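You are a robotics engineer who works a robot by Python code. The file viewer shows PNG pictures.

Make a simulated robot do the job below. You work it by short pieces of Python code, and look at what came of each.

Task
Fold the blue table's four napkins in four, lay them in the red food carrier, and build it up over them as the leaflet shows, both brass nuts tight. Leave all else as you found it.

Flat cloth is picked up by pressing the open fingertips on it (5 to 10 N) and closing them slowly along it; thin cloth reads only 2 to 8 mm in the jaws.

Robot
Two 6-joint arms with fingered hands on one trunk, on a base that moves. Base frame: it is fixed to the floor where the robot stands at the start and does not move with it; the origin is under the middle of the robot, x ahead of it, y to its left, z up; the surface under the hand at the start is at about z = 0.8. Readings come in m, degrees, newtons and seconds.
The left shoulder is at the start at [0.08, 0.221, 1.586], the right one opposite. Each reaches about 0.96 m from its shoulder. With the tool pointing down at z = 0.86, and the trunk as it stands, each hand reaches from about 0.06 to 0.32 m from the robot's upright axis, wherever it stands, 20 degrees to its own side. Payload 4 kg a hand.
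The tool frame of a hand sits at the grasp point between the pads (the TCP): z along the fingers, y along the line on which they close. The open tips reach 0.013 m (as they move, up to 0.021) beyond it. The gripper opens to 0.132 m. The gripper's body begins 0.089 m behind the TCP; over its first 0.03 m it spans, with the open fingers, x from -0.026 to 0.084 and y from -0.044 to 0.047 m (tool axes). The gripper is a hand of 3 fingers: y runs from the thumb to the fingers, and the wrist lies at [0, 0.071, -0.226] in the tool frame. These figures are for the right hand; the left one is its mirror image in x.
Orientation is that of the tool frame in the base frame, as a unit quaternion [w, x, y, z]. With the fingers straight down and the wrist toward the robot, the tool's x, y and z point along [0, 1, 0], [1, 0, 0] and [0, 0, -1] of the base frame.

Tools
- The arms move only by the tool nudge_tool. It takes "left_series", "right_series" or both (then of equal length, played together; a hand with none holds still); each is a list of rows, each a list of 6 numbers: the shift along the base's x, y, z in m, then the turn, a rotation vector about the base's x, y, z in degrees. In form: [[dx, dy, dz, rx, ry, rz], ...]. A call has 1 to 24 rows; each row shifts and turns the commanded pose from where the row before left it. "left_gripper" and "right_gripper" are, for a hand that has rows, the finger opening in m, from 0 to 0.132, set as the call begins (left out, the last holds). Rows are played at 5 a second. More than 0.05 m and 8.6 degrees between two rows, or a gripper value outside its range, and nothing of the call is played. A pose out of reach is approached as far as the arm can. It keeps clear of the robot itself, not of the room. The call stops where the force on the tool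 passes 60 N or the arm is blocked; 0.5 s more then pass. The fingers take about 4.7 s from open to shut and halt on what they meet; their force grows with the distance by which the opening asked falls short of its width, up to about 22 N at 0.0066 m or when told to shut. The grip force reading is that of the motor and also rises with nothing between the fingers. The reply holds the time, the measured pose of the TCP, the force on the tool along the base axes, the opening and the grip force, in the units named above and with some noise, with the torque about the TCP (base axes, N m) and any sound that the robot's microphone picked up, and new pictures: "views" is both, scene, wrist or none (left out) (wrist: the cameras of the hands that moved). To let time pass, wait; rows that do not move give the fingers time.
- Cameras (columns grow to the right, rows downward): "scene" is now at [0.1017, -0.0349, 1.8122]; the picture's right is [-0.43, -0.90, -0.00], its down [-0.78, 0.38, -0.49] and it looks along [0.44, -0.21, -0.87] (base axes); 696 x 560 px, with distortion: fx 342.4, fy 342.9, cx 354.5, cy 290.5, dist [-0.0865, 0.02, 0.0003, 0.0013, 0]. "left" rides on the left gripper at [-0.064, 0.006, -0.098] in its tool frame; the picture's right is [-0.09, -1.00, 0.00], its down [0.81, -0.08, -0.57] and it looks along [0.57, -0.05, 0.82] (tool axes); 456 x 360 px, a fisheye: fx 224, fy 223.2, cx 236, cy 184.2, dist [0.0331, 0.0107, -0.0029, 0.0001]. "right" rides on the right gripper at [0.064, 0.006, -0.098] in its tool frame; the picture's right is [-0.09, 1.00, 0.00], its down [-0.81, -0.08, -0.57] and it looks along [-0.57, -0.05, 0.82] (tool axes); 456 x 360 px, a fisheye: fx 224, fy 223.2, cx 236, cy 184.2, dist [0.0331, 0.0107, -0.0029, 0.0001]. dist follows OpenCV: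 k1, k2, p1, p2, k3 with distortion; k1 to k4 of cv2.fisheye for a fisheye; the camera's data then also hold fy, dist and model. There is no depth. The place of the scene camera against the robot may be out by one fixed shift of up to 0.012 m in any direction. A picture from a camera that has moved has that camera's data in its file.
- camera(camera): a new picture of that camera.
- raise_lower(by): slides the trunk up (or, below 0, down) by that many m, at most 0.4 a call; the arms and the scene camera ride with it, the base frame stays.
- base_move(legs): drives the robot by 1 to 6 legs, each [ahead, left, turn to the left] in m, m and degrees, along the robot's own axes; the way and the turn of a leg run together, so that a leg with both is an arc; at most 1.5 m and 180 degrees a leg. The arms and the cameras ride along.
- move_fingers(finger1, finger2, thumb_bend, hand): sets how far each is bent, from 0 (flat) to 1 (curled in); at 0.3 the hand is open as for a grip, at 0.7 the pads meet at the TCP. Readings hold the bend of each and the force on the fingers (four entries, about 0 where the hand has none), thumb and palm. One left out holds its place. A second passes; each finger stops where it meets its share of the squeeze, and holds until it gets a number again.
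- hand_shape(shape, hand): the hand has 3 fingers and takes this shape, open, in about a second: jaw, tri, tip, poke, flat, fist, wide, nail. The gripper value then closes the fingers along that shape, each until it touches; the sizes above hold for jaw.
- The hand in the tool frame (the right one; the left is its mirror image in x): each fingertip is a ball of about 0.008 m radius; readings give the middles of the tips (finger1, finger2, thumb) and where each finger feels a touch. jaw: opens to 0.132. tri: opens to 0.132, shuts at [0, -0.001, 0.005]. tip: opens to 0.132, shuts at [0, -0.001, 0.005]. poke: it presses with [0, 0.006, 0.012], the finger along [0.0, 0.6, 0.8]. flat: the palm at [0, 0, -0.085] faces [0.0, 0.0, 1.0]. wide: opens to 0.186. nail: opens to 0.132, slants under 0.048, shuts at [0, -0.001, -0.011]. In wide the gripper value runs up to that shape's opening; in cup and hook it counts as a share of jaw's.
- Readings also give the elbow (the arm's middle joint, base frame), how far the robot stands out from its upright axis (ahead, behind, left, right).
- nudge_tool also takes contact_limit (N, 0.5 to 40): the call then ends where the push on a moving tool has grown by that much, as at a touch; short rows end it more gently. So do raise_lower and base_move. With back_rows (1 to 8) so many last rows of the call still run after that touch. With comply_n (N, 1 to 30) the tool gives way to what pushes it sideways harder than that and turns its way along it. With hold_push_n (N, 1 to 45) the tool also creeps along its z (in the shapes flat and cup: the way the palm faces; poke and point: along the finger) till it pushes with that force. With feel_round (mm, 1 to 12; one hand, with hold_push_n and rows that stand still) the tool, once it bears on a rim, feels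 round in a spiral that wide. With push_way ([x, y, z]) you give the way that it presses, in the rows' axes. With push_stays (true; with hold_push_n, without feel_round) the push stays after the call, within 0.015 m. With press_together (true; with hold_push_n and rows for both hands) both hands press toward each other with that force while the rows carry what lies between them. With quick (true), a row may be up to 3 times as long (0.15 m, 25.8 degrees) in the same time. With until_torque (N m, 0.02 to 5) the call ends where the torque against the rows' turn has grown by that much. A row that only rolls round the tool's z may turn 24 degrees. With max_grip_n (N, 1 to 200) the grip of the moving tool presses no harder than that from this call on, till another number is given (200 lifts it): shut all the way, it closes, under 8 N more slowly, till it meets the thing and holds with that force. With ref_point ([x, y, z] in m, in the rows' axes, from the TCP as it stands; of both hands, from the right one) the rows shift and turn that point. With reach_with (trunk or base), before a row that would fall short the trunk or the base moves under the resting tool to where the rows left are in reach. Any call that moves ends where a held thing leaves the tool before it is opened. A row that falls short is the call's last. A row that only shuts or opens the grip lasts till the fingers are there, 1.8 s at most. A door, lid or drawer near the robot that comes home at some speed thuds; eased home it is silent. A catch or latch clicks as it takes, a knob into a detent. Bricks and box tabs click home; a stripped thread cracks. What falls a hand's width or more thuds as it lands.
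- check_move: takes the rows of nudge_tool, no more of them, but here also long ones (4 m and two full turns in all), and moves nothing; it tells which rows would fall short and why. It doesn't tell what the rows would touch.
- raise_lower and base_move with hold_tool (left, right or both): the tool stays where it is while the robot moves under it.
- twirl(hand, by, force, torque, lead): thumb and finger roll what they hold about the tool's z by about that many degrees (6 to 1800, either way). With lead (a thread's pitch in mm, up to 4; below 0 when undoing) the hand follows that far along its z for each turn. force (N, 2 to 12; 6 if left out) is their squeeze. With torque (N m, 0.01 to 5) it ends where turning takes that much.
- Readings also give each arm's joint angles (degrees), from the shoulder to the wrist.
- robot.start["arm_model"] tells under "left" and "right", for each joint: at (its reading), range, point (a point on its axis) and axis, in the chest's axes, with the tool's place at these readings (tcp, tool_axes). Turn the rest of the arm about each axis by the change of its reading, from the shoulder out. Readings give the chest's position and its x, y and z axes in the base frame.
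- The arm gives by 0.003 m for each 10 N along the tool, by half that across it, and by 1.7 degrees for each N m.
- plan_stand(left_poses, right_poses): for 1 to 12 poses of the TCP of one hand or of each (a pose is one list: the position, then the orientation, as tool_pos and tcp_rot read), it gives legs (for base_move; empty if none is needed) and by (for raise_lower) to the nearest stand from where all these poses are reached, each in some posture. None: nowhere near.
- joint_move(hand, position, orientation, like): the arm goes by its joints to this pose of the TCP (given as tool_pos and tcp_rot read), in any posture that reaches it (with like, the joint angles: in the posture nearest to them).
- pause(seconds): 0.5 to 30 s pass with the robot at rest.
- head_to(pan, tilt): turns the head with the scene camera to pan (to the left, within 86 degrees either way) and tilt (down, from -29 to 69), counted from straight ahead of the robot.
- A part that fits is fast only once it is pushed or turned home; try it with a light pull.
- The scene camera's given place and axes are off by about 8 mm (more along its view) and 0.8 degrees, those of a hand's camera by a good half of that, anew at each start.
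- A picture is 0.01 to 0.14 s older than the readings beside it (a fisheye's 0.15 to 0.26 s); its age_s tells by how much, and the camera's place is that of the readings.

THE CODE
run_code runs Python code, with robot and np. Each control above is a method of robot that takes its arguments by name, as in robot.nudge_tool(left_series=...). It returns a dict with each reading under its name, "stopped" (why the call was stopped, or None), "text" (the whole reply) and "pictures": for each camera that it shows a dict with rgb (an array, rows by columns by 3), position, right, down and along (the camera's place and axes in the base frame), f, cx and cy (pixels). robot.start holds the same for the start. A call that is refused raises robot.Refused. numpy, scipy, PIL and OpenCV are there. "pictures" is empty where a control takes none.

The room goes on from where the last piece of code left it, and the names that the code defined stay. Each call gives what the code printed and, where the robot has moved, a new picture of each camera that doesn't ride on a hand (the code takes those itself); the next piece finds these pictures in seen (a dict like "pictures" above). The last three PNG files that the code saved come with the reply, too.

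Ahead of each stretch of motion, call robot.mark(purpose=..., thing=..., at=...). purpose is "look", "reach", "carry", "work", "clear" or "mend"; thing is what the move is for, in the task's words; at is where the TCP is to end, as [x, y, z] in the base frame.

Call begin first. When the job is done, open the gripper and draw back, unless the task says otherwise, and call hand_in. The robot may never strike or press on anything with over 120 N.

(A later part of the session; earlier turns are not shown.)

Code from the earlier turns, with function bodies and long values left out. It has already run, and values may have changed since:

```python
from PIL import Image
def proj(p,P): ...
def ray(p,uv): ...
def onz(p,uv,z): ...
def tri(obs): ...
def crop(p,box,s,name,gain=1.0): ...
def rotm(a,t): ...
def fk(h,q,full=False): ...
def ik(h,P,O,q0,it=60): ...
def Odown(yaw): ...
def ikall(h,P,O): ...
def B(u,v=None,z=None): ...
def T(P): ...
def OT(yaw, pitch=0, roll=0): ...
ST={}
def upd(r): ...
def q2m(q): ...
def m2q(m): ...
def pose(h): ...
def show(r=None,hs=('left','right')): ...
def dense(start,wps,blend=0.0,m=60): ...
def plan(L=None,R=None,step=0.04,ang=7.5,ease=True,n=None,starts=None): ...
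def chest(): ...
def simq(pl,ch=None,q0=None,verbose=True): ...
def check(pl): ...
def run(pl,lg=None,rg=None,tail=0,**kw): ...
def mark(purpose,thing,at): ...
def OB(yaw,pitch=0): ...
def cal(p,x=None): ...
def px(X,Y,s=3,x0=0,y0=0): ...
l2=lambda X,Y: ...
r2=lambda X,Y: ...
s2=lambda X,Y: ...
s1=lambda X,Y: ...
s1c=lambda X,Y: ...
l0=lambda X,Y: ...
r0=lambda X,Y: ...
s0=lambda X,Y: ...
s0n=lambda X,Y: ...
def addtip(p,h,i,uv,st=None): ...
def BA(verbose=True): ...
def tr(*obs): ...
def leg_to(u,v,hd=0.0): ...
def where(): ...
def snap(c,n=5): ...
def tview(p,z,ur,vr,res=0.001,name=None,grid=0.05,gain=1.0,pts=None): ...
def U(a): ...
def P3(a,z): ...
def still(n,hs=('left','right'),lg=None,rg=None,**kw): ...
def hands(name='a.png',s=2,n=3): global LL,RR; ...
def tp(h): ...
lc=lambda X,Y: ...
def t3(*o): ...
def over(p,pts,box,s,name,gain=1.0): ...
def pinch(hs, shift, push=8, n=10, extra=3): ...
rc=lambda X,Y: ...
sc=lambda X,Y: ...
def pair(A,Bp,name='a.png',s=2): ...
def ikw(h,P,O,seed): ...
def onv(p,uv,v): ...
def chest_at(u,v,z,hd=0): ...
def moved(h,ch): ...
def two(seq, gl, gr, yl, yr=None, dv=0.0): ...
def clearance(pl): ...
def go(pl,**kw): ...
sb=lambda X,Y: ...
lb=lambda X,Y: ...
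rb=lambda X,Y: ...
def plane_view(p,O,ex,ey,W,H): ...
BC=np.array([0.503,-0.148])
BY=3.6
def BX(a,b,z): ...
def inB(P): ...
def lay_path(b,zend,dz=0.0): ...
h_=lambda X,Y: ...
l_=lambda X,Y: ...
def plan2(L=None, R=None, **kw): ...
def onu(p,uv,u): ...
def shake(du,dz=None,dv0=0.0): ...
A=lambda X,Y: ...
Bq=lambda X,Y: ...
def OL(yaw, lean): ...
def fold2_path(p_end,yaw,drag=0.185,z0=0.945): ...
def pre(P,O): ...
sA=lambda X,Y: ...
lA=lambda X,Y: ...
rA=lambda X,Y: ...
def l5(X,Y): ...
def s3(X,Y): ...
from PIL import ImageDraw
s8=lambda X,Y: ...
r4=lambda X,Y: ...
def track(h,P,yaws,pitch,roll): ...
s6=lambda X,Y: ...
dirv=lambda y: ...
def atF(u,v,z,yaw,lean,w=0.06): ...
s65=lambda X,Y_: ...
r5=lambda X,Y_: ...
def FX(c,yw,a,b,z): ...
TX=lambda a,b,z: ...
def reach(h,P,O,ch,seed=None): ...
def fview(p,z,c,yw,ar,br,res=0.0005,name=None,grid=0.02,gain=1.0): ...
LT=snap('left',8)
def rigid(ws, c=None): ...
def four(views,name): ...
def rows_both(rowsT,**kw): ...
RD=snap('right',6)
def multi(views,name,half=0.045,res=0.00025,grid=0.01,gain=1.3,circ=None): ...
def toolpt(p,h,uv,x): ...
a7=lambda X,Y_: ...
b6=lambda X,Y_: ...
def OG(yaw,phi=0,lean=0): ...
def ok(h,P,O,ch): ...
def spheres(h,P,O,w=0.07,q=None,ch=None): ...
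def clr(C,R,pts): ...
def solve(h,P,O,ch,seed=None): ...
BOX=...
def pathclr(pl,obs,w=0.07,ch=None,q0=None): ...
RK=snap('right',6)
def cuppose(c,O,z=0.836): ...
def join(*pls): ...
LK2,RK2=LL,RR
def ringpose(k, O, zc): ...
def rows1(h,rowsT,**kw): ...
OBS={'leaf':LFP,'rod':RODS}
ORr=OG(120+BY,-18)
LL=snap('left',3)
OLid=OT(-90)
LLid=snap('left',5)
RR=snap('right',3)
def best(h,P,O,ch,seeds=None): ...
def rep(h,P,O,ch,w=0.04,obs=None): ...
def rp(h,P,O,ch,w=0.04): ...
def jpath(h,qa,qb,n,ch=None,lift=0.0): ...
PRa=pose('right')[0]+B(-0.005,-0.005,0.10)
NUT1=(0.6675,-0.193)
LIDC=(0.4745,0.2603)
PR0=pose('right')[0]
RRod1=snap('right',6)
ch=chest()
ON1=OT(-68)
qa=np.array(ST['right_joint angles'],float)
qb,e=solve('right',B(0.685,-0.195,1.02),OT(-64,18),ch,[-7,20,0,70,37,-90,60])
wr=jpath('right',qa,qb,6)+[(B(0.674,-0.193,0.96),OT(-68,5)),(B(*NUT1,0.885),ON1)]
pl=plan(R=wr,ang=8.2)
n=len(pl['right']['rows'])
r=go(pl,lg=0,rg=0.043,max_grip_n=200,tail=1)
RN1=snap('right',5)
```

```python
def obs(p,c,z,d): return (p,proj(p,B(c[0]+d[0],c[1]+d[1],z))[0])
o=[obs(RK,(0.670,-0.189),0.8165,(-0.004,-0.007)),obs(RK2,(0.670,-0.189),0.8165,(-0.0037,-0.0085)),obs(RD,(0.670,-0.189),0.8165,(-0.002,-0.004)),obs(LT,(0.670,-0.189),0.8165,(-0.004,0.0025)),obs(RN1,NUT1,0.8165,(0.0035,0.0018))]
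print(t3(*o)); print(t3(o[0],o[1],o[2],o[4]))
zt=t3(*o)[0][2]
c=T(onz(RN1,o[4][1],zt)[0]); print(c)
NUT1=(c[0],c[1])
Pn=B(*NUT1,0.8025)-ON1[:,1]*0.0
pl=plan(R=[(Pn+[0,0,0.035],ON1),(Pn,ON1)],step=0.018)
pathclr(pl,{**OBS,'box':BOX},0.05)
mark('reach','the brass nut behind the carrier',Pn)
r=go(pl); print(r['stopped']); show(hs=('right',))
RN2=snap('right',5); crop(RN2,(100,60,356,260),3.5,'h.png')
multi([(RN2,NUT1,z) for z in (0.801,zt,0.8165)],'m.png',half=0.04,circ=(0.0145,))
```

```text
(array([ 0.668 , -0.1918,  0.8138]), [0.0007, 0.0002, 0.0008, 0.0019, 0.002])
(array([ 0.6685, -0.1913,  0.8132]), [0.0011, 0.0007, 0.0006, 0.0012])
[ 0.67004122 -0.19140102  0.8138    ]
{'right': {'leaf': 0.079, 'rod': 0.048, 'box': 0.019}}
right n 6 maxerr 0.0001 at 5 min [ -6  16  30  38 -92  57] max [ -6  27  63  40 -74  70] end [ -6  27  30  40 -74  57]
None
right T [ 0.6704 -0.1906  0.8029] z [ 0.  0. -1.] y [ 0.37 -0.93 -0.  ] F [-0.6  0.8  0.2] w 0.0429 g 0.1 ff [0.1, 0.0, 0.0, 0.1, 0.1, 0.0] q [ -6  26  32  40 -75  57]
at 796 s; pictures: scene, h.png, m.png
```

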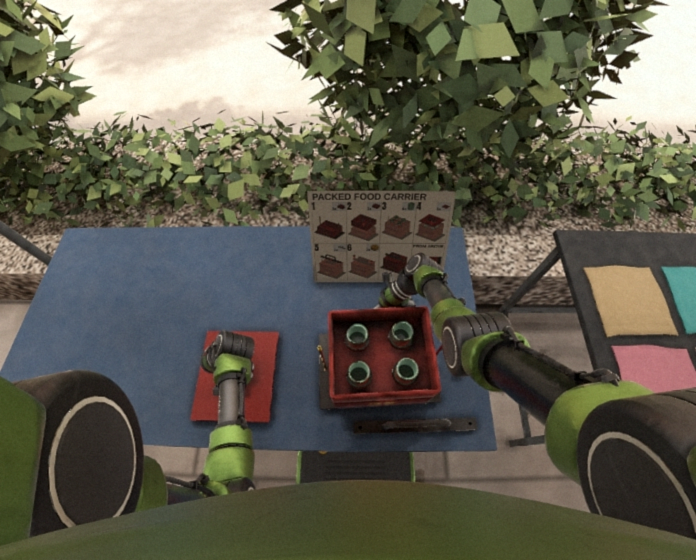

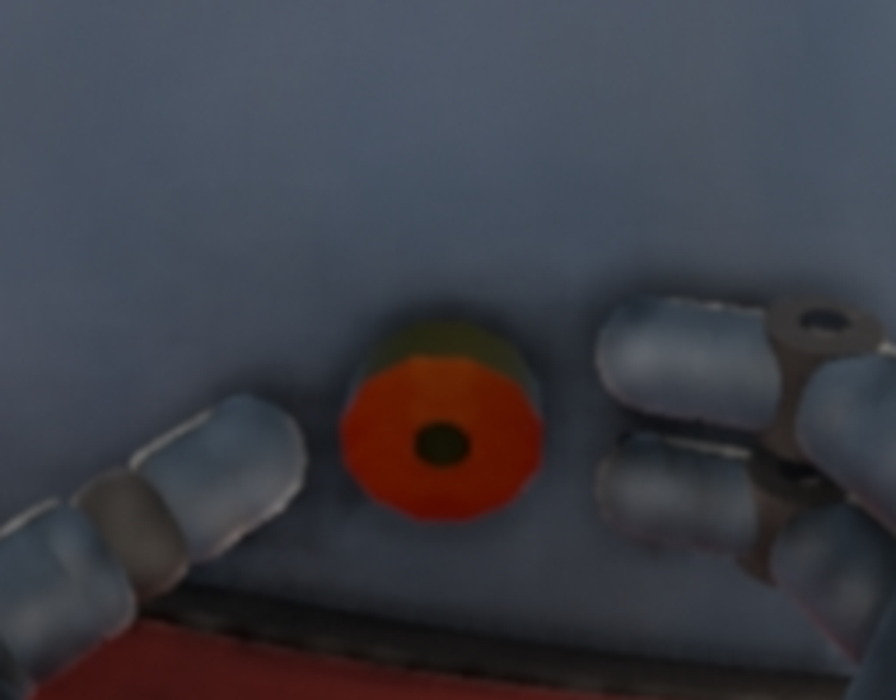

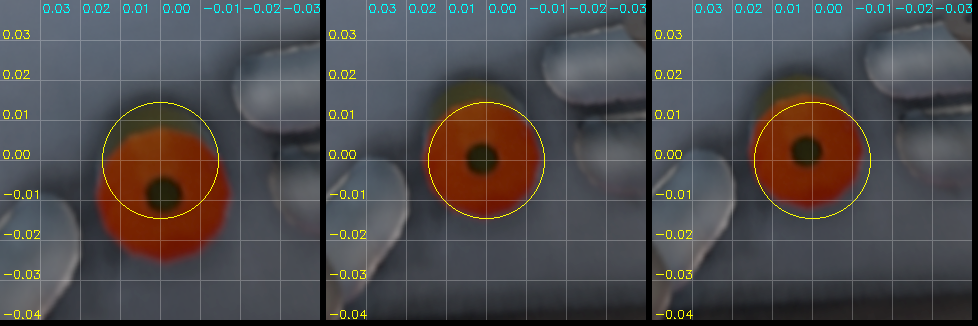

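```python
r=still(3,hs=('right',),hold_push_n=3); print(r['stopped']); show(hs=('right',))
r=still(4,hs=('right',),rg=0,max_grip_n=6,hold_push_n=3); print(r['stopped']); show(hs=('right',)); print(ST['right_fingertips'],ST.get('right_touch'))
RN3=snap('right',5); crop(RN3,(100,60,356,260),3.5,'h.png')
```

```text
None
right T [ 0.6707 -0.1913  0.8003] z [ 0.  0. -1.] y [ 0.37 -0.93 -0.  ] F [-0.1  1.2 -0.7] w 0.0429 g 0.2 ff [0.0, 0.0, 0.1, 0.1, 0.0, 0.0] q [ -6  27  30  40 -74  57]
None
right T [ 0.6702 -0.1904  0.7983] z [ 0.  0. -1.] y [ 0.37 -0.93 -0.  ] F [0.1 0.6 3.9] w 0.023 g 6.2 ff [2.8, 3.2, 0.0, 0.1, 6.3, 0.0] q [ -6  28  28  41 -73  56]
[[0.0122, 0.0187, -0.0109], [-0.0122, 0.0195, -0.011], [-0.0006, -0.0181, -0.0117]] [[0.0075, 0.0145, -0.0111], [-0.0078, 0.0143, -0.0109], [0.0005, -0.0133, -0.0119]]
at 799 s; pictures: scene, h.png
```

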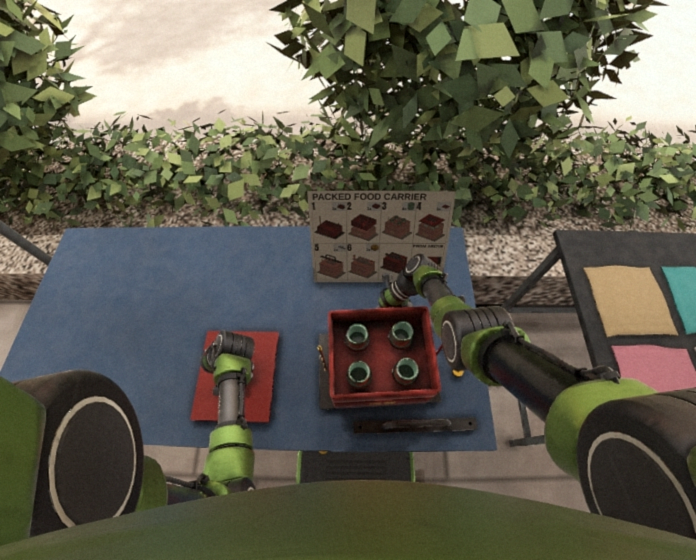

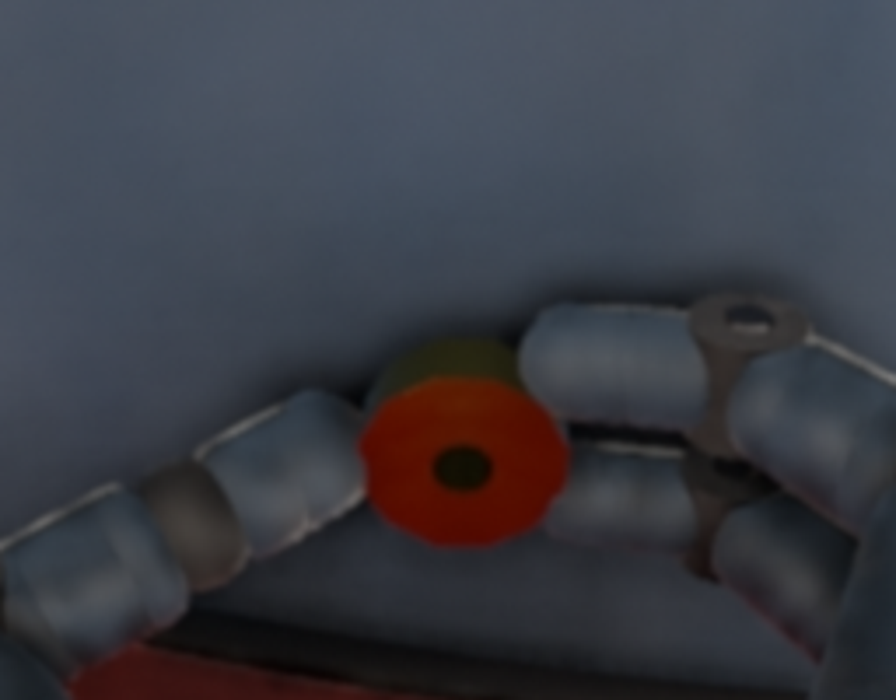

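```python
LLid3=snap('left',6)
c=tp('left')[:2]
four([(LLid,0.8195,c,0,(-0.15,0.15),(-0.13,0.13),0.0005,0.02),(LLid3,0.8195,c,0,(-0.15,0.15),(-0.13,0.13),0.0005,0.02)],'m.png')
four([(LLid,0.832,c,0,(-0.09,0.09),(-0.05,0.05),0.0003,0.01),(LLid3,0.832,c,0,(-0.09,0.09),(-0.05,0.05),0.0003,0.01),(LT,0.832,c,0,(-0.09,0.09),(-0.05,0.05),0.0003,0.01)],'m2.png')
print(c, ST['left_touch'])
fview(RRod1,0.9825,BC,BY,(-0.02,0.14),(-0.18,0.16),0.0004,'m3.png',0.02,1.3)
```

```text
[0.47486252 0.26023366] [[-0.0123, 0.0323, 0.0058], [0.0106, 0.0323, 0.006], [0.0004, -0.0326, 0.0037]]
at 799 s; pictures: m.png, m2.png, m3.png
```

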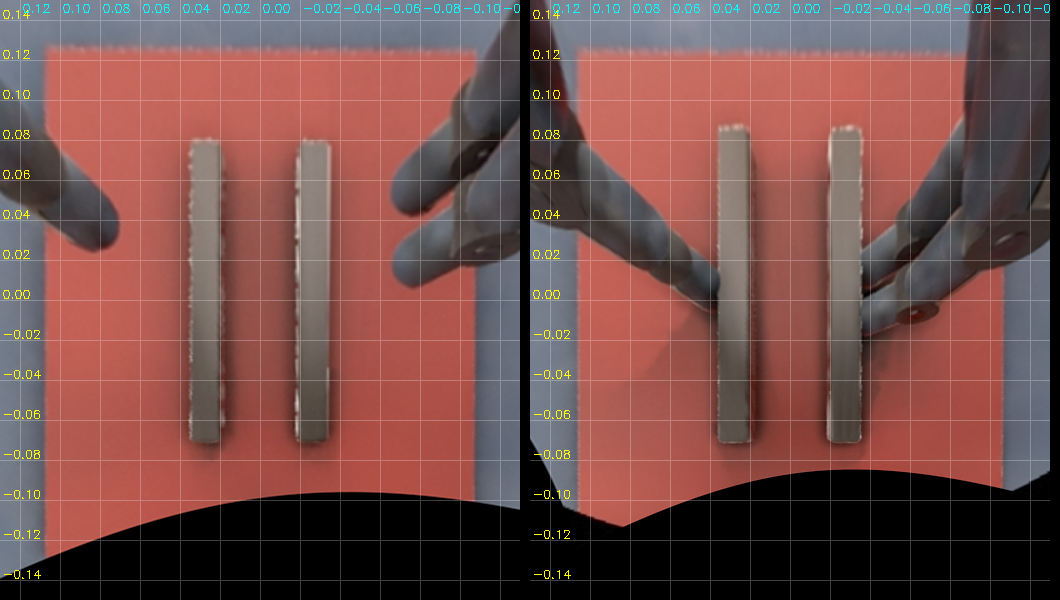

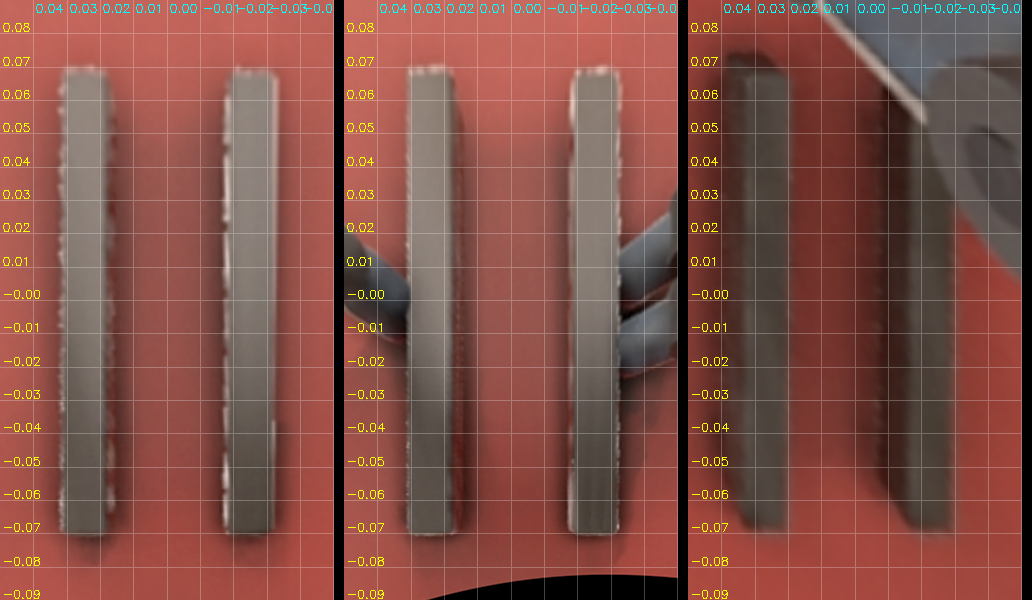

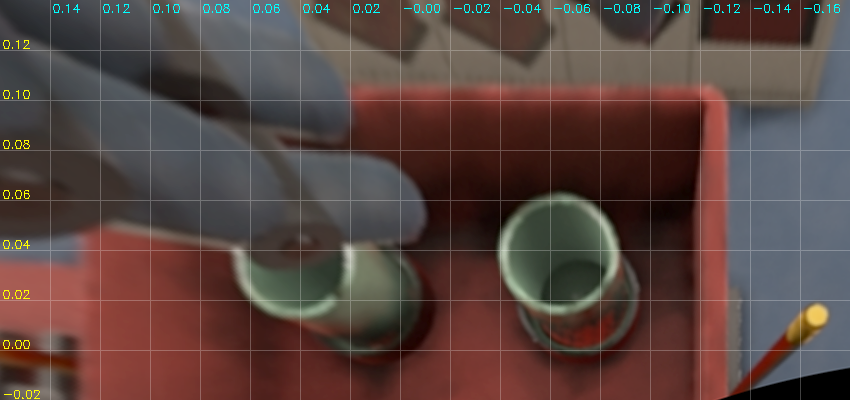

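```python
PL0=pose('left')[0]; PR0=pose('right')[0]
OLp=OT(-180+BY); ORw=OT(-90+BY)
plA=plan(L=[(PL0+[0,0,0.024],OLid)],R=[(PR0+[0,0,0.024],ON1)],n=3,ease=False)
st={h:(plA[h]['P'][-1],plA[h]['O'][-1]) for h in plA}
LH=BX(-0.002,-0.002,1.026)
plB=plan(L=[(B(0.48,0.265,0.93),OT(-100)),(B(0.49,0.25,1.04),OT(-122)),(B(0.50,0.17,1.085),OT(-145)),(B(0.505,0.0,1.085),OT(-170)),(BX(-0.002,0.01,1.085),OLp),(BX(-0.002,-0.002,1.07),OLp),(LH,OLp)],
         R=[(B(0.675,-0.198,0.91),ON1),(B(0.68,-0.23,0.99),OT(-72)),(B(0.66,-0.31,1.04),OT(-78)),(B(0.60,-0.385,1.05),OT(-84)),(BX(0.03,-0.25,1.045),ORw),(BX(0.025,-0.25,1.04),ORw),(BX(0.02,-0.25,1.035),ORw)],starts=st)
pl=join(plA,plB); simq(pl); pathclr(pl,{**OBS,'box':BOX},0.05); clearance(pl); check(pl)
# lid's own clearance from rods, box and the right arm
gx,gy=np.meshgrid(np.linspace(-0.13,0.13,14),np.linspace(-0.11,0.11,12)); LIDP=np.c_[gx.ravel(),gy.ravel(),np.full(gx.size,0.0315)]
q=np.array(ST['right_joint angles'],float); ch=chest()
for i,(P,O) in enumerate(zip(pl['left']['P'],pl['left']['O'])):
    W=T(P+LIDP@O.T); q,_=solve('right',pl['right']['P'][i],pl['right']['O'][i],ch,q); C,R_=spheres('right',pl['right']['P'][i],pl['right']['O'][i],0.03,q,ch)
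    print(i,T(P).round(3),'rod %.3f box %.3f rarm %.3f umin %.3f'%(np.linalg.norm(W[:,None]-OBS['rod'][None],axis=2).min(),np.linalg.norm(W[:,None]-BOX[None],axis=2).min(),clr(C,R_,W),W[:,0].min()))
```

```text
left n 22 maxerr 0.0001 at 1 min [ -55  -24   89  -42  -92 -147] max [ 14  -3 138 -23 -69 -89] end [ -55   -4  111  -34  -85 -125]
right n 22 maxerr 0.0632 at 20 min [  -6   -3   26   38 -115   55] max [ 27  28 112  43 -73  85] end [  27   -3  112   42 -115   79]
{'left': {'leaf': 0.318, 'rod': 0.053, 'box': 0.077}, 'right': {'leaf': 0.076, 'rod': 0.048, 'box': 0.021}}
min axis distance between arms 0.231
right hand would fall short: row 12, 13, 14, 15, 16, 18 (row 12: joint 5 at its end (1 is at the shoulder); short by 0.01 m and 0.0 degrees; no clear posture reaches the last pose from here; it does with the base -0.071 m ahead and -0.071 to the left; it does with the tool turned by [-2.0, -15.0, 0.0] degrees about the base axes; with reach_with the robot looks for a place from which the rows are in reach)
left fingertips at the last pose, as now bent (base frame): [[0.424, -0.236, 1.021], [0.42, -0.26, 1.021], [0.496, -0.26, 1.022]]
right fingertips at the last pose, as now bent (base frame): [[0.45, -0.523, 1.045], [0.427, -0.519, 1.045], [0.444, -0.483, 1.046]]
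0 [0.475 0.26  0.832] rod 0.157 box 0.161 rarm 0.296 umin 0.345
1 [0.475 0.26  0.84 ] rod 0.155 box 0.161 rarm 0.296 umin 0.345
2 [0.475 0.26  0.848] rod 0.153 box 0.161 rarm 0.296 umin 0.345
3 [0.475 0.26  0.856] rod 0.152 box 0.161 rarm 0.296 umin 0.345
4 [0.476 0.261 0.873] rod 0.150 box 0.157 rarm 0.295 umin 0.342
5 [0.478 0.263 0.905] rod 0.149 box 0.150 rarm 0.294 umin 0.336
6 [0.481 0.264 0.938] rod 0.145 box 0.141 rarm 0.293 umin 0.331
7 [0.484 0.259 0.975] rod 0.131 box 0.125 rarm 0.289 umin 0.325
8 [0.487 0.254 1.011] rod 0.115 box 0.111 rarm 0.290 umin 0.322
9 [0.491 0.245 1.043] rod 0.092 box 0.100 rarm 0.293 umin 0.322
10 [0.494 0.219 1.057] rod 0.057 box 0.080 rarm 0.294 umin 0.324
11 [0.497 0.194 1.072] rod 0.030 box 0.071 rarm 0.299 umin 0.328
12 [0.5   0.168 1.085] rod 0.033 box 0.073 rarm 0.303 umin 0.336
13 [0.501 0.129 1.085] rod 0.032 box 0.072 rarm 0.276 umin 0.342
14 [0.502 0.09  1.085] rod 0.033 box 0.072 rarm 0.251 umin 0.350
15 [0.503 0.051 1.085] rod 0.032 box 0.072 rarm 0.228 umin 0.359
16 [0.505 0.012 1.085] rod 0.032 box 0.072 rarm 0.207 umin 0.370
17 [ 0.504 -0.027  1.085] rod 0.032 box 0.072 rarm 0.179 umin 0.376
18 [ 0.503 -0.065  1.085] rod 0.033 box 0.072 rarm 0.149 umin 0.378
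19 [ 0.502 -0.104  1.085] rod 0.033 box 0.072 rarm 0.115 umin 0.380
20 [ 0.501 -0.141  1.081] rod 0.031 box 0.068 rarm 0.082 umin 0.383
21 [ 0.501 -0.15   1.045] rod 0.023 box 0.032 rarm 0.081 umin 0.383
22 [ 0.501 -0.15   1.026] rod 0.022 box 0.013 rarm 0.089 umin 0.383
at 799 s; pictures: scene
```

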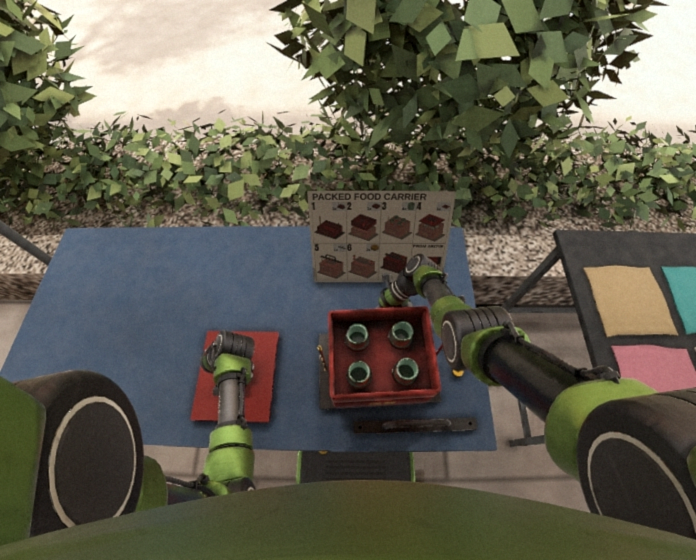

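```python
def q1(h,P,O,ch,seed):
    q,e=solve(h,P,O,ch,seed); return (int(round(q[5])),int(round(q[6]))) if e<0.002 else None
sd=[0,0,0,100,40,-90,90]
for st in ((0.1503,-0.0882),(0.06,-0.0882),(0.06,-0.15),(0.02,-0.15),(0.06,-0.2)):
    c2=chest_at(st[0],st[1],1.58); print('stand',st)
    for nm,P in (('Rrod',BX(0,-0.152,1.035)),('Lrod',BX(0,0.149,1.035)),('nut2',B(0.49,-0.378,0.80)),('wait',BX(0.02,-0.25,1.04))):
        print('  ',nm,{yw:q1('right',P,OT(yw),c2,sd) for yw in(-60,-75,-90,-105,-120,-135,-150)})
    print('   bar L',[rp('left',P,OL(-178,12),c2) for P in (B(0.342,-0.247,0.865),B(0.342,-0.247,1.05),BX(0,0,1.11))])
```

```text
stand (0.1503, -0.0882)
   Rrod {-60: None, -75: None, -90: (-110, 91), -105: (-100, 101), -120: (-90, 113), -135: (-80, 126), -150: (-71, 142)}
   Lrod {-60: (-96, 107), -75: (-87, 119), -90: (-78, 133), -105: (-71, 149), -120: (-67, 167), -135: None, -150: None}
   nut2 {-60: (-98, 33), -75: (-94, 43), -90: (-87, 53), -105: (-80, 63), -120: (-71, 73), -135: (-61, 84), -150: (-50, 97)}
   wait {-60: None, -75: None, -90: None, -105: (-111, 91), -120: (-102, 102), -135: (-92, 113), -150: (-82, 126)}
   bar L [[([-90, 5, 68, -53, -81, -75], 0.009, 0.134)], [([-90, 1, 104, -53, -101, -100], 0.066, 0.143)], [([-61, -6, 121, -45, -87, -126], 0.137, 0.151)]]
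stand (0.06, -0.0882)
   Rrod {-60: None, -75: None, -90: (-108, 93), -105: (-99, 104), -120: (-89, 116), -135: (-80, 129), -150: (-73, 145)}
   Lrod {-60: (-98, 100), -75: (-89, 112), -90: (-81, 125), -105: (-73, 140), -120: (-68, 157), -135: None, -150: None}
   nut2 {-60: (-93, 35), -75: (-88, 46), -90: (-82, 57), -105: (-75, 67), -120: (-66, 78), -135: (-56, 90), -150: (-46, 104)}
   wait {-60: None, -75: None, -90: (-115, 83), -105: (-106, 95), -120: (-97, 106), -135: (-88, 118), -150: (-80, 132)}
   bar L [[([-77, 7, 66, -55, -71, -82], 0.009, 0.134)], [([-77, 2, 102, -51, -91, -108], 0.066, 0.143)], [([-49, 2, 113, -39, -79, -134], 0.137, 0.151)]]
stand (0.06, -0.15)
   Rrod {-60: None, -75: (-111, 89), -90: (-102, 100), -105: (-93, 112), -120: (-83, 124), -135: (-75, 139), -150: (-69, 156)}
   Lrod {-60: (-93, 103), -75: (-84, 116), -90: (-76, 130), -105: (-69, 145), -120: (-65, 163), -135: None, -150: None}
   nut2 {-60: (-90, 42), -75: (-85, 53), -90: (-78, 64), -105: (-70, 75), -120: (-60, 86), -135: (-50, 99), -150: (-39, 116)}
   wait {-60: None, -75: None, -90: (-111, 90), -105: (-102, 101), -120: (-92, 113), -135: (-84, 126), -150: (-76, 140)}
   bar L [[([-75, -3, 77, -55, -70, -85], 0.009, 0.134)], [([-75, -7, 112, -50, -89, -110], 0.066, 0.143)], [([-42, -4, 120, -34, -76, -140], 0.137, 0.151)]]
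stand (0.02, -0.15)
   Rrod {-60: None, -75: (-110, 88), -90: (-101, 100), -105: (-92, 111), -120: (-83, 124), -135: (-75, 138), -150: (-69, 155)}
   Lrod {-60: (-92, 99), -75: (-84, 112), -90: (-76, 126), -105: (-69, 142), -120: (-64, 159), -135: None, -150: None}
   nut2 {-60: (-86, 41), -75: (-82, 52), -90: (-75, 63), -105: (-67, 74), -120: (-58, 86), -135: (-48, 100), -150: (-38, 117)}
   wait {-60: None, -75: None, -90: (-109, 90), -105: (-100, 101), -120: (-91, 113), -135: (-82, 126), -150: (-75, 141)}
   bar L [[([-68, -1, 75, -55, -65, -88], 0.009, 0.134)], [([-68, -5, 110, -48, -85, -114], 0.066, 0.143)], [([-38, 0, 115, -32, -73, -143], 0.137, 0.151)]]
stand (0.06, -0.2)
   Rrod {-60: (-115, 83), -75: (-106, 94), -90: (-97, 106), -105: (-88, 118), -120: (-79, 131), -135: (-72, 147), -150: (-67, 165)}
   Lrod {-60: (-88, 105), -75: (-80, 118), -90: (-72, 133), -105: (-66, 149), -120: (-62, 167), -135: None, -150: None}
   nut2 {-60: (-87, 48), -75: (-81, 59), -90: (-73, 70), -105: (-64, 81), -120: (-54, 93), -135: (-44, 108), -150: (-34, 128)}
   wait {-60: None, -75: (-115, 84), -90: (-106, 95), -105: (-97, 107), -120: (-88, 119), -135: (-80, 132), -150: (-72, 148)}
   bar L [[([-72, -10, 84, -55, -68, -86], 0.009, 0.134)], [([-72, -14, 119, -49, -87, -111], 0.066, 0.143)], [([-35, -9, 124, -30, -72, -145], 0.137, 0.151)]]
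at 799 s; pictures: none, as the robot has not moved
```

```python
WR=B(0.68,-0.305,1.02); ORw=OT(-90)
wl=[(B(0.48,0.27,0.93),OT(-100)),(B(0.49,0.255,1.045),OT(-122)),(B(0.50,0.18,1.087),OT(-145)),(B(0.505,0.0,1.087),OT(-170)),(BX(-0.002,0.012,1.085),OLp),(BX(-0.002,-0.002,1.065),OLp),(LH,OLp)]
wr=[(B(0.674,-0.195,0.89),ON1),(B(0.679,-0.22,0.97),OT(-74)),(B(0.68,-0.26,1.005),OT(-82)),(B(0.68,-0.30,1.018),OT(-89)),(WR,ORw),(WR,ORw),(WR,ORw)]
plB=plan(L=wl,R=wr,starts=st_) if False else plan(L=wl,R=wr,starts={h:(plA[h]['P'][-1],plA[h]['O'][-1]) for h in plA})
pl=join(plA,plB); simq(pl); pathclr(pl,{**OBS,'box':BOX},0.04); clearance(pl)
q=np.array(ST['right_joint angles'],float); ch=chest(); m=[9,9]
for i,(P,O) in enumerate(zip(pl['left']['P'],pl['left']['O'])):
    W=T(P+LIDP@O.T); q,_=solve('right',pl['right']['P'][i],pl['right']['O'][i],ch,q); C,R_=spheres('right',pl['right']['P'][i],pl['right']['O'][i],0.03,q,ch)
    m=[min(m[0],np.linalg.norm(W[:,None]-OBS['rod'][None],axis=2).min()),min(m[1],clr(C,R_,W))]
print(m); assert min(m)>0.018
mark('carry','the lid, onto the tray (right hand lifts the nut)',LH)
r=go(pl,tail=1); print(r['stopped']); show()
hands('h.png',n=5); LLh=LL; RRh=RR
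```

```text
left n 22 maxerr 0.0001 at 1 min [ -55  -24   89  -42  -92 -148] max [ 15  -3 138 -22 -69 -89] end [ -55   -4  111  -34  -85 -125]
right n 22 maxerr 0.0001 at 0 min [  -6   12   26   38 -106   55] max [  9  28  91  41 -73  92] end [   9   12   91   41 -106   92]
{'left': {'leaf': 0.322, 'rod': 0.054, 'box': 0.081}, 'right': {'leaf': 0.076, 'rod': 0.048, 'box': 0.021}}
min axis distance between arms 0.186
[np.float64(0.02186854981644595), 0.05360410296143743]
left n 22 maxerr 0.0001 at 1 min [ -55  -24   89  -42  -92 -148] max [ 15  -3 138 -22 -69 -89] end [ -55   -4  111  -34  -85 -125]
right n 22 maxerr 0.0001 at 0 min [  -6   12   26   38 -106   55] max [  9  28  91  41 -73  92] end [   9   12   91   41 -106   92]
None
left T [ 0.5017 -0.1504  1.0255] z [ 0.  0. -1.] y [-1.   -0.07 -0.  ] F [ 0.4  0.2 -3.5] w 0.0583 g 22.0 ff [10.9, 10.7, 0.1, 0.0, 22.2, 0.0] q [ -56   -4  111  -34  -85 -124]
right T [ 0.6798 -0.3058  1.0191] z [-0.01 -0.   -1.  ] y [ 0.01 -1.    0.  ] F [-0.1  1.  -1.4] w 0.0227 g 5.8 ff [2.4, 2.5, 0.1, 0.1, 4.7, 0.0] q [   9   12   92   41 -106   92]
at 805 s; pictures: scene, h.png
```

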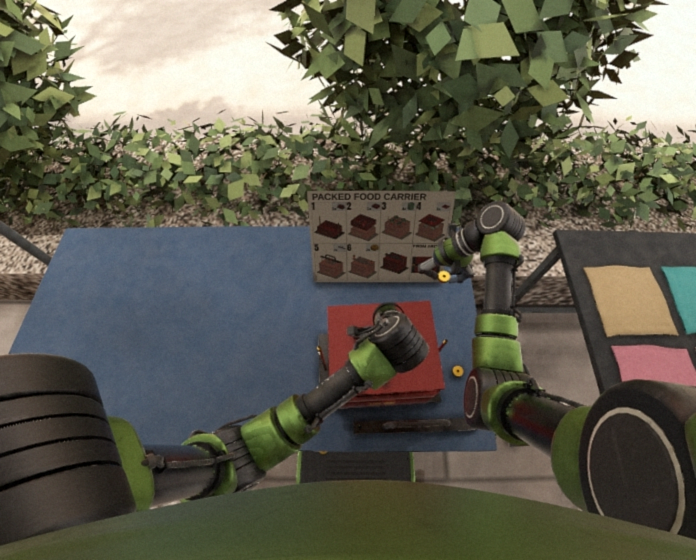

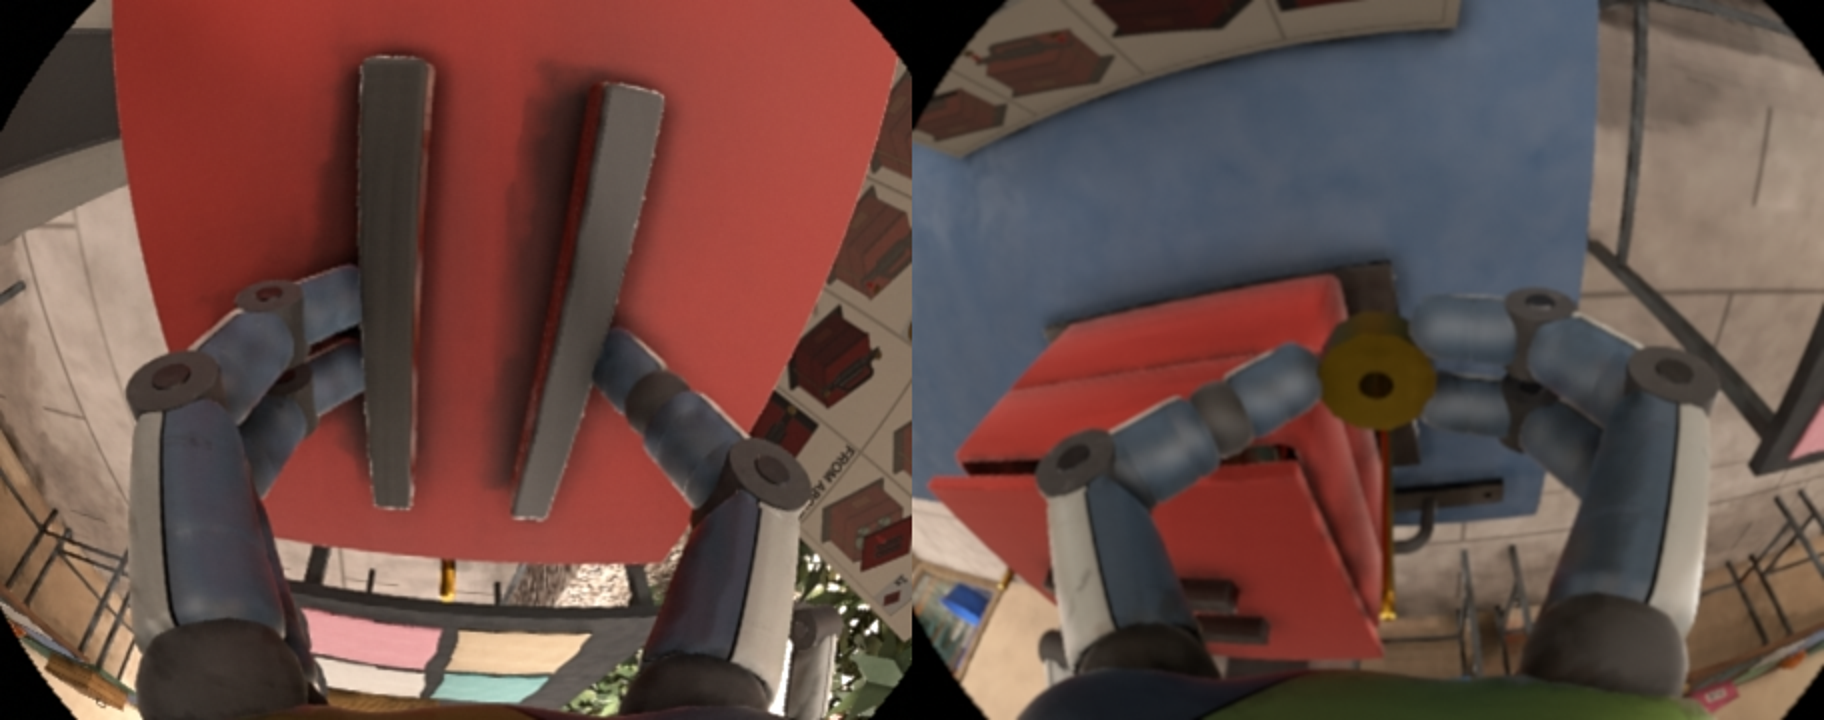

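```python
def overlay(p,polys,box,s,name,gain=1.3):
    a=np.clip(255*(p['rgb']/255.)**(1/gain),0,255).astype(np.uint8)
    im=Image.fromarray(a).crop(box); im=im.resize((int(im.width*s),int(im.height*s)),Image.BICUBIC); d=ImageDraw.Draw(im)
    for P,col in polys:
        uv=proj(p,P); xy=(uv-box[:2]+0.5)*s-0.5
        for x,y in xy:
            if x>-1000: d.ellipse([x-1,y-1,x+1,y+1],fill=col)
    if name: im.save(name)
    return im
def rect(a0,b0,ha,hb,z,n=24,yaw=0):
    c=[(-ha,-hb),(ha,-hb),(ha,hb),(-ha,hb),(-ha,-hb)]; cs,sn=np.cos(np.radians(yaw)),np.sin(np.radians(yaw))
    return np.array([BX(a0+cs*x-sn*y,b0+sn*x+cs*y,z) for i in range(4) for x,y in np.linspace(c[i],c[i+1],n)])
lc=inB(pose('left')[0]); print(lc)
polys=[(rect(-0.002,-0.002,0.11,0.13,0.9825),'yellow'),(rect(lc[0],lc[1],0.11,0.13,lc[2]-0.0165),'cyan')]
overlay(RRh,polys,(0,120,280,350),5,'m.png')
S4=snap('scene',8)
overlay(S4,polys,(305,285,465,425),8,'m2.png')
```

```text
[-0.0014954  -0.00229558  1.0255    ]
at 805 s; pictures: m.png, m2.png
```

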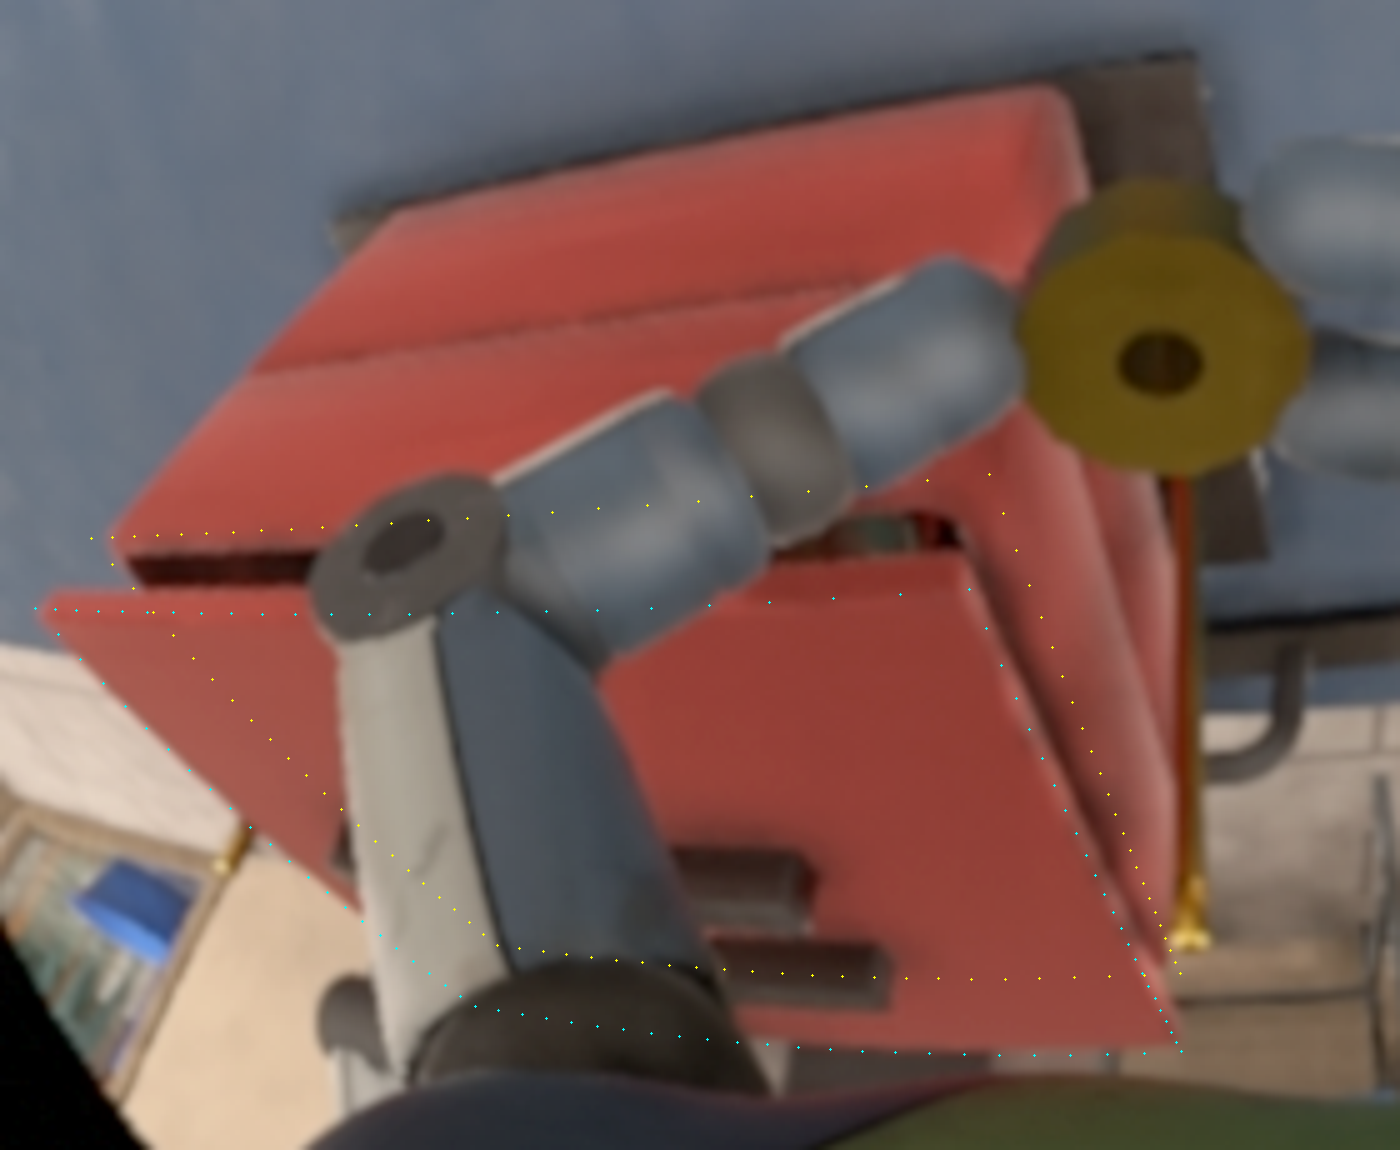

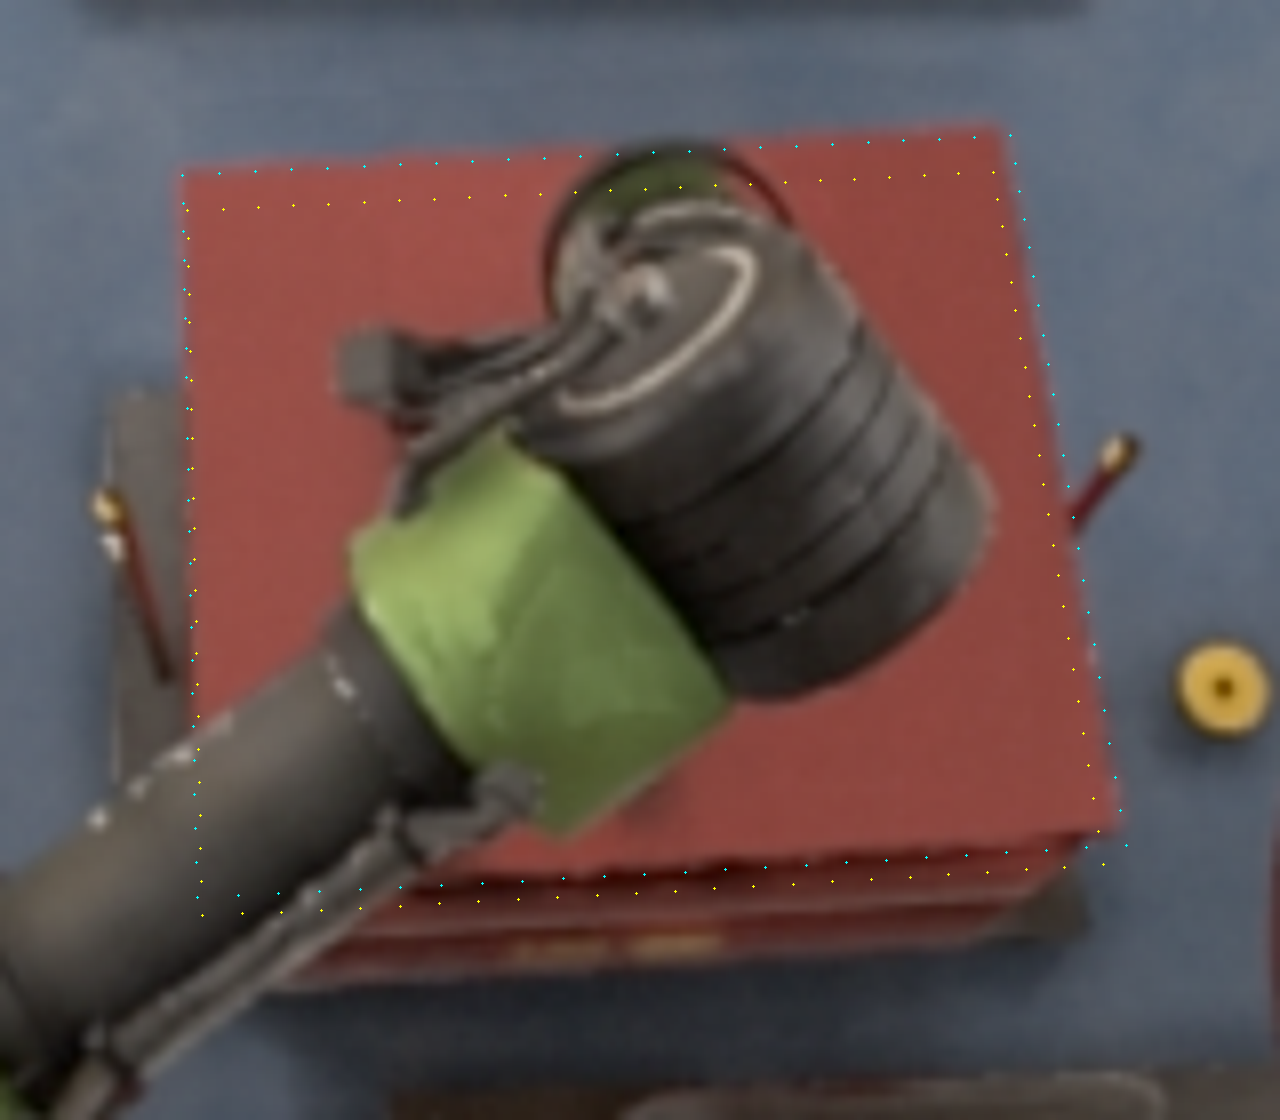

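```python
mark('carry','the lid, down onto the tray',BX(-0.002,-0.002,1.006))
r=rows1('left',[(-0.0004,0.0003,-0.006),(0,0,-0.004),(0,0,-0.003),(0,0,-0.002),(0,0,-0.002),(0,0,-0.002),(0,0,-0.0015),(0,0,-0.0015),(0,0,-0.0015)],contact_limit=5); print(r['stopped']); show(hs=('left',)); print(T(ST['left_moment']))
print([l for l in r['text'].split('\n') if 'sound' in l.lower() or 'click' in l.lower()])
RRh2=snap('right',6)
lc=inB(pose('left')[0]); print(lc)
polys=[(rect(-0.002,-0.002,0.11,0.13,0.9825),'yellow'),(rect(lc[0],lc[1],0.11,0.13,lc[2]-0.0165),'cyan')]
overlay(RRh2,polys,(0,120,280,350),5,'m.png')
```

```text
stopped in row 8 (left hand): the force on the tool changed by as much as was asked; the commanded pose now lies on the row's line, as far along as the tool got
left T [ 0.5011 -0.15    1.0085] z [-0.  0. -1.] y [-1.   -0.06  0.  ] F [ 0.1  1.1 -1.3] w 0.0581 g 22.0 ff [11.7, 13.1, 0.0, 0.0, 23.3, 0.0] q [ -56   -4  109  -34  -82 -123]
[-0.03959471  0.13465608 -0.04      ]
[]
[-0.00206528 -0.00187696  1.0085    ]
at 807 s; pictures: scene, m.png
```

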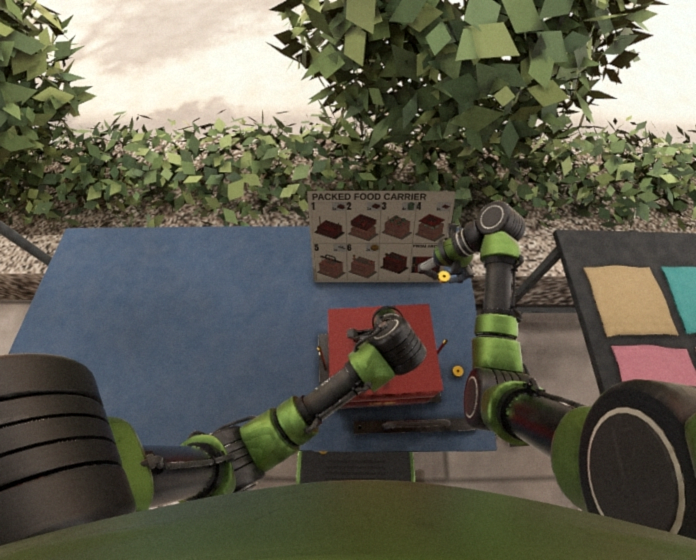

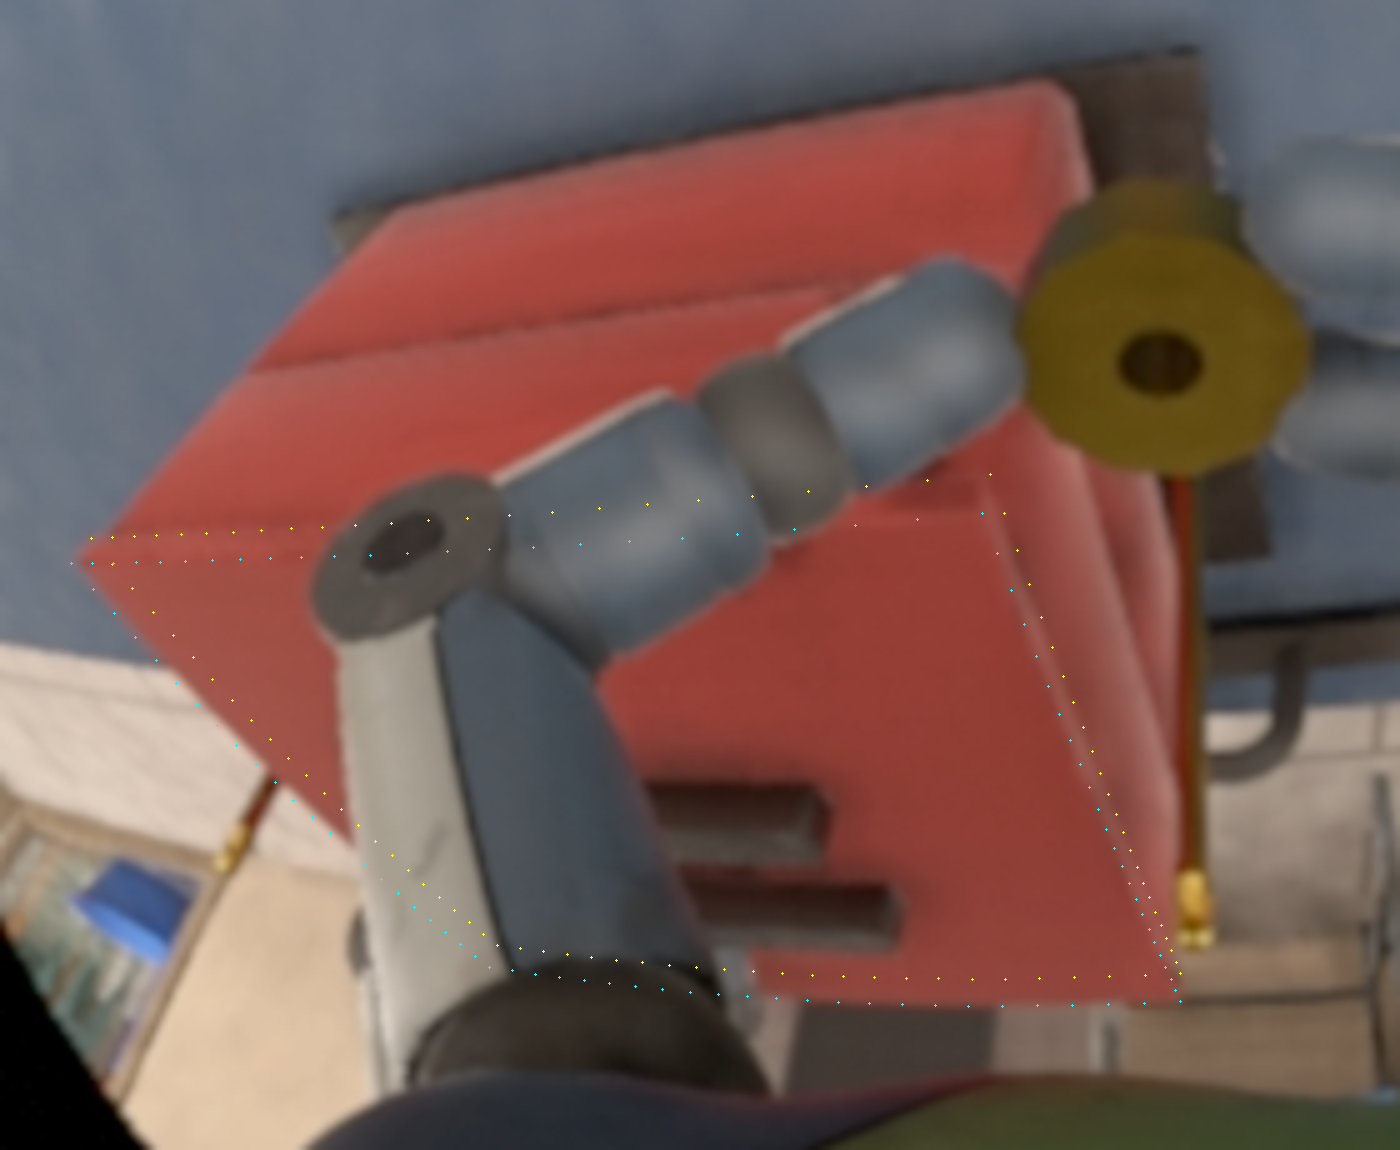

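```python
mark('work','press the lid home',BX(-0.002,-0.002,1.006))
r=still(5,hs=('left',),hold_push_n=7); print(r['stopped']); show(hs=('left',)); print(T(ST['left_moment']),T(ST['left_mean force']))
RRh2=snap('right',6); LLh2=snap('left',6)
crop(RRh2,(0,120,280,350),5,'m.png',1.3)
S4=snap('scene',8); crop(S4,(305,285,485,445),7,'m2.png',1.3)
```

```text
None
left T [ 0.5011 -0.15    1.0084] z [-0.  0. -1.] y [-1.   -0.06  0.  ] F [-0.   1.5  3.3] w 0.0581 g 22.3 ff [13.0, 14.5, 0.1, 0.0, 23.4, 0.1] q [ -56   -4  109  -34  -82 -123]
[ 0.00198559  0.22560155 -0.04      ] [0.10609387 1.57884264 1.95      ]
at 809 s; pictures: scene, m.png, m2.png
```

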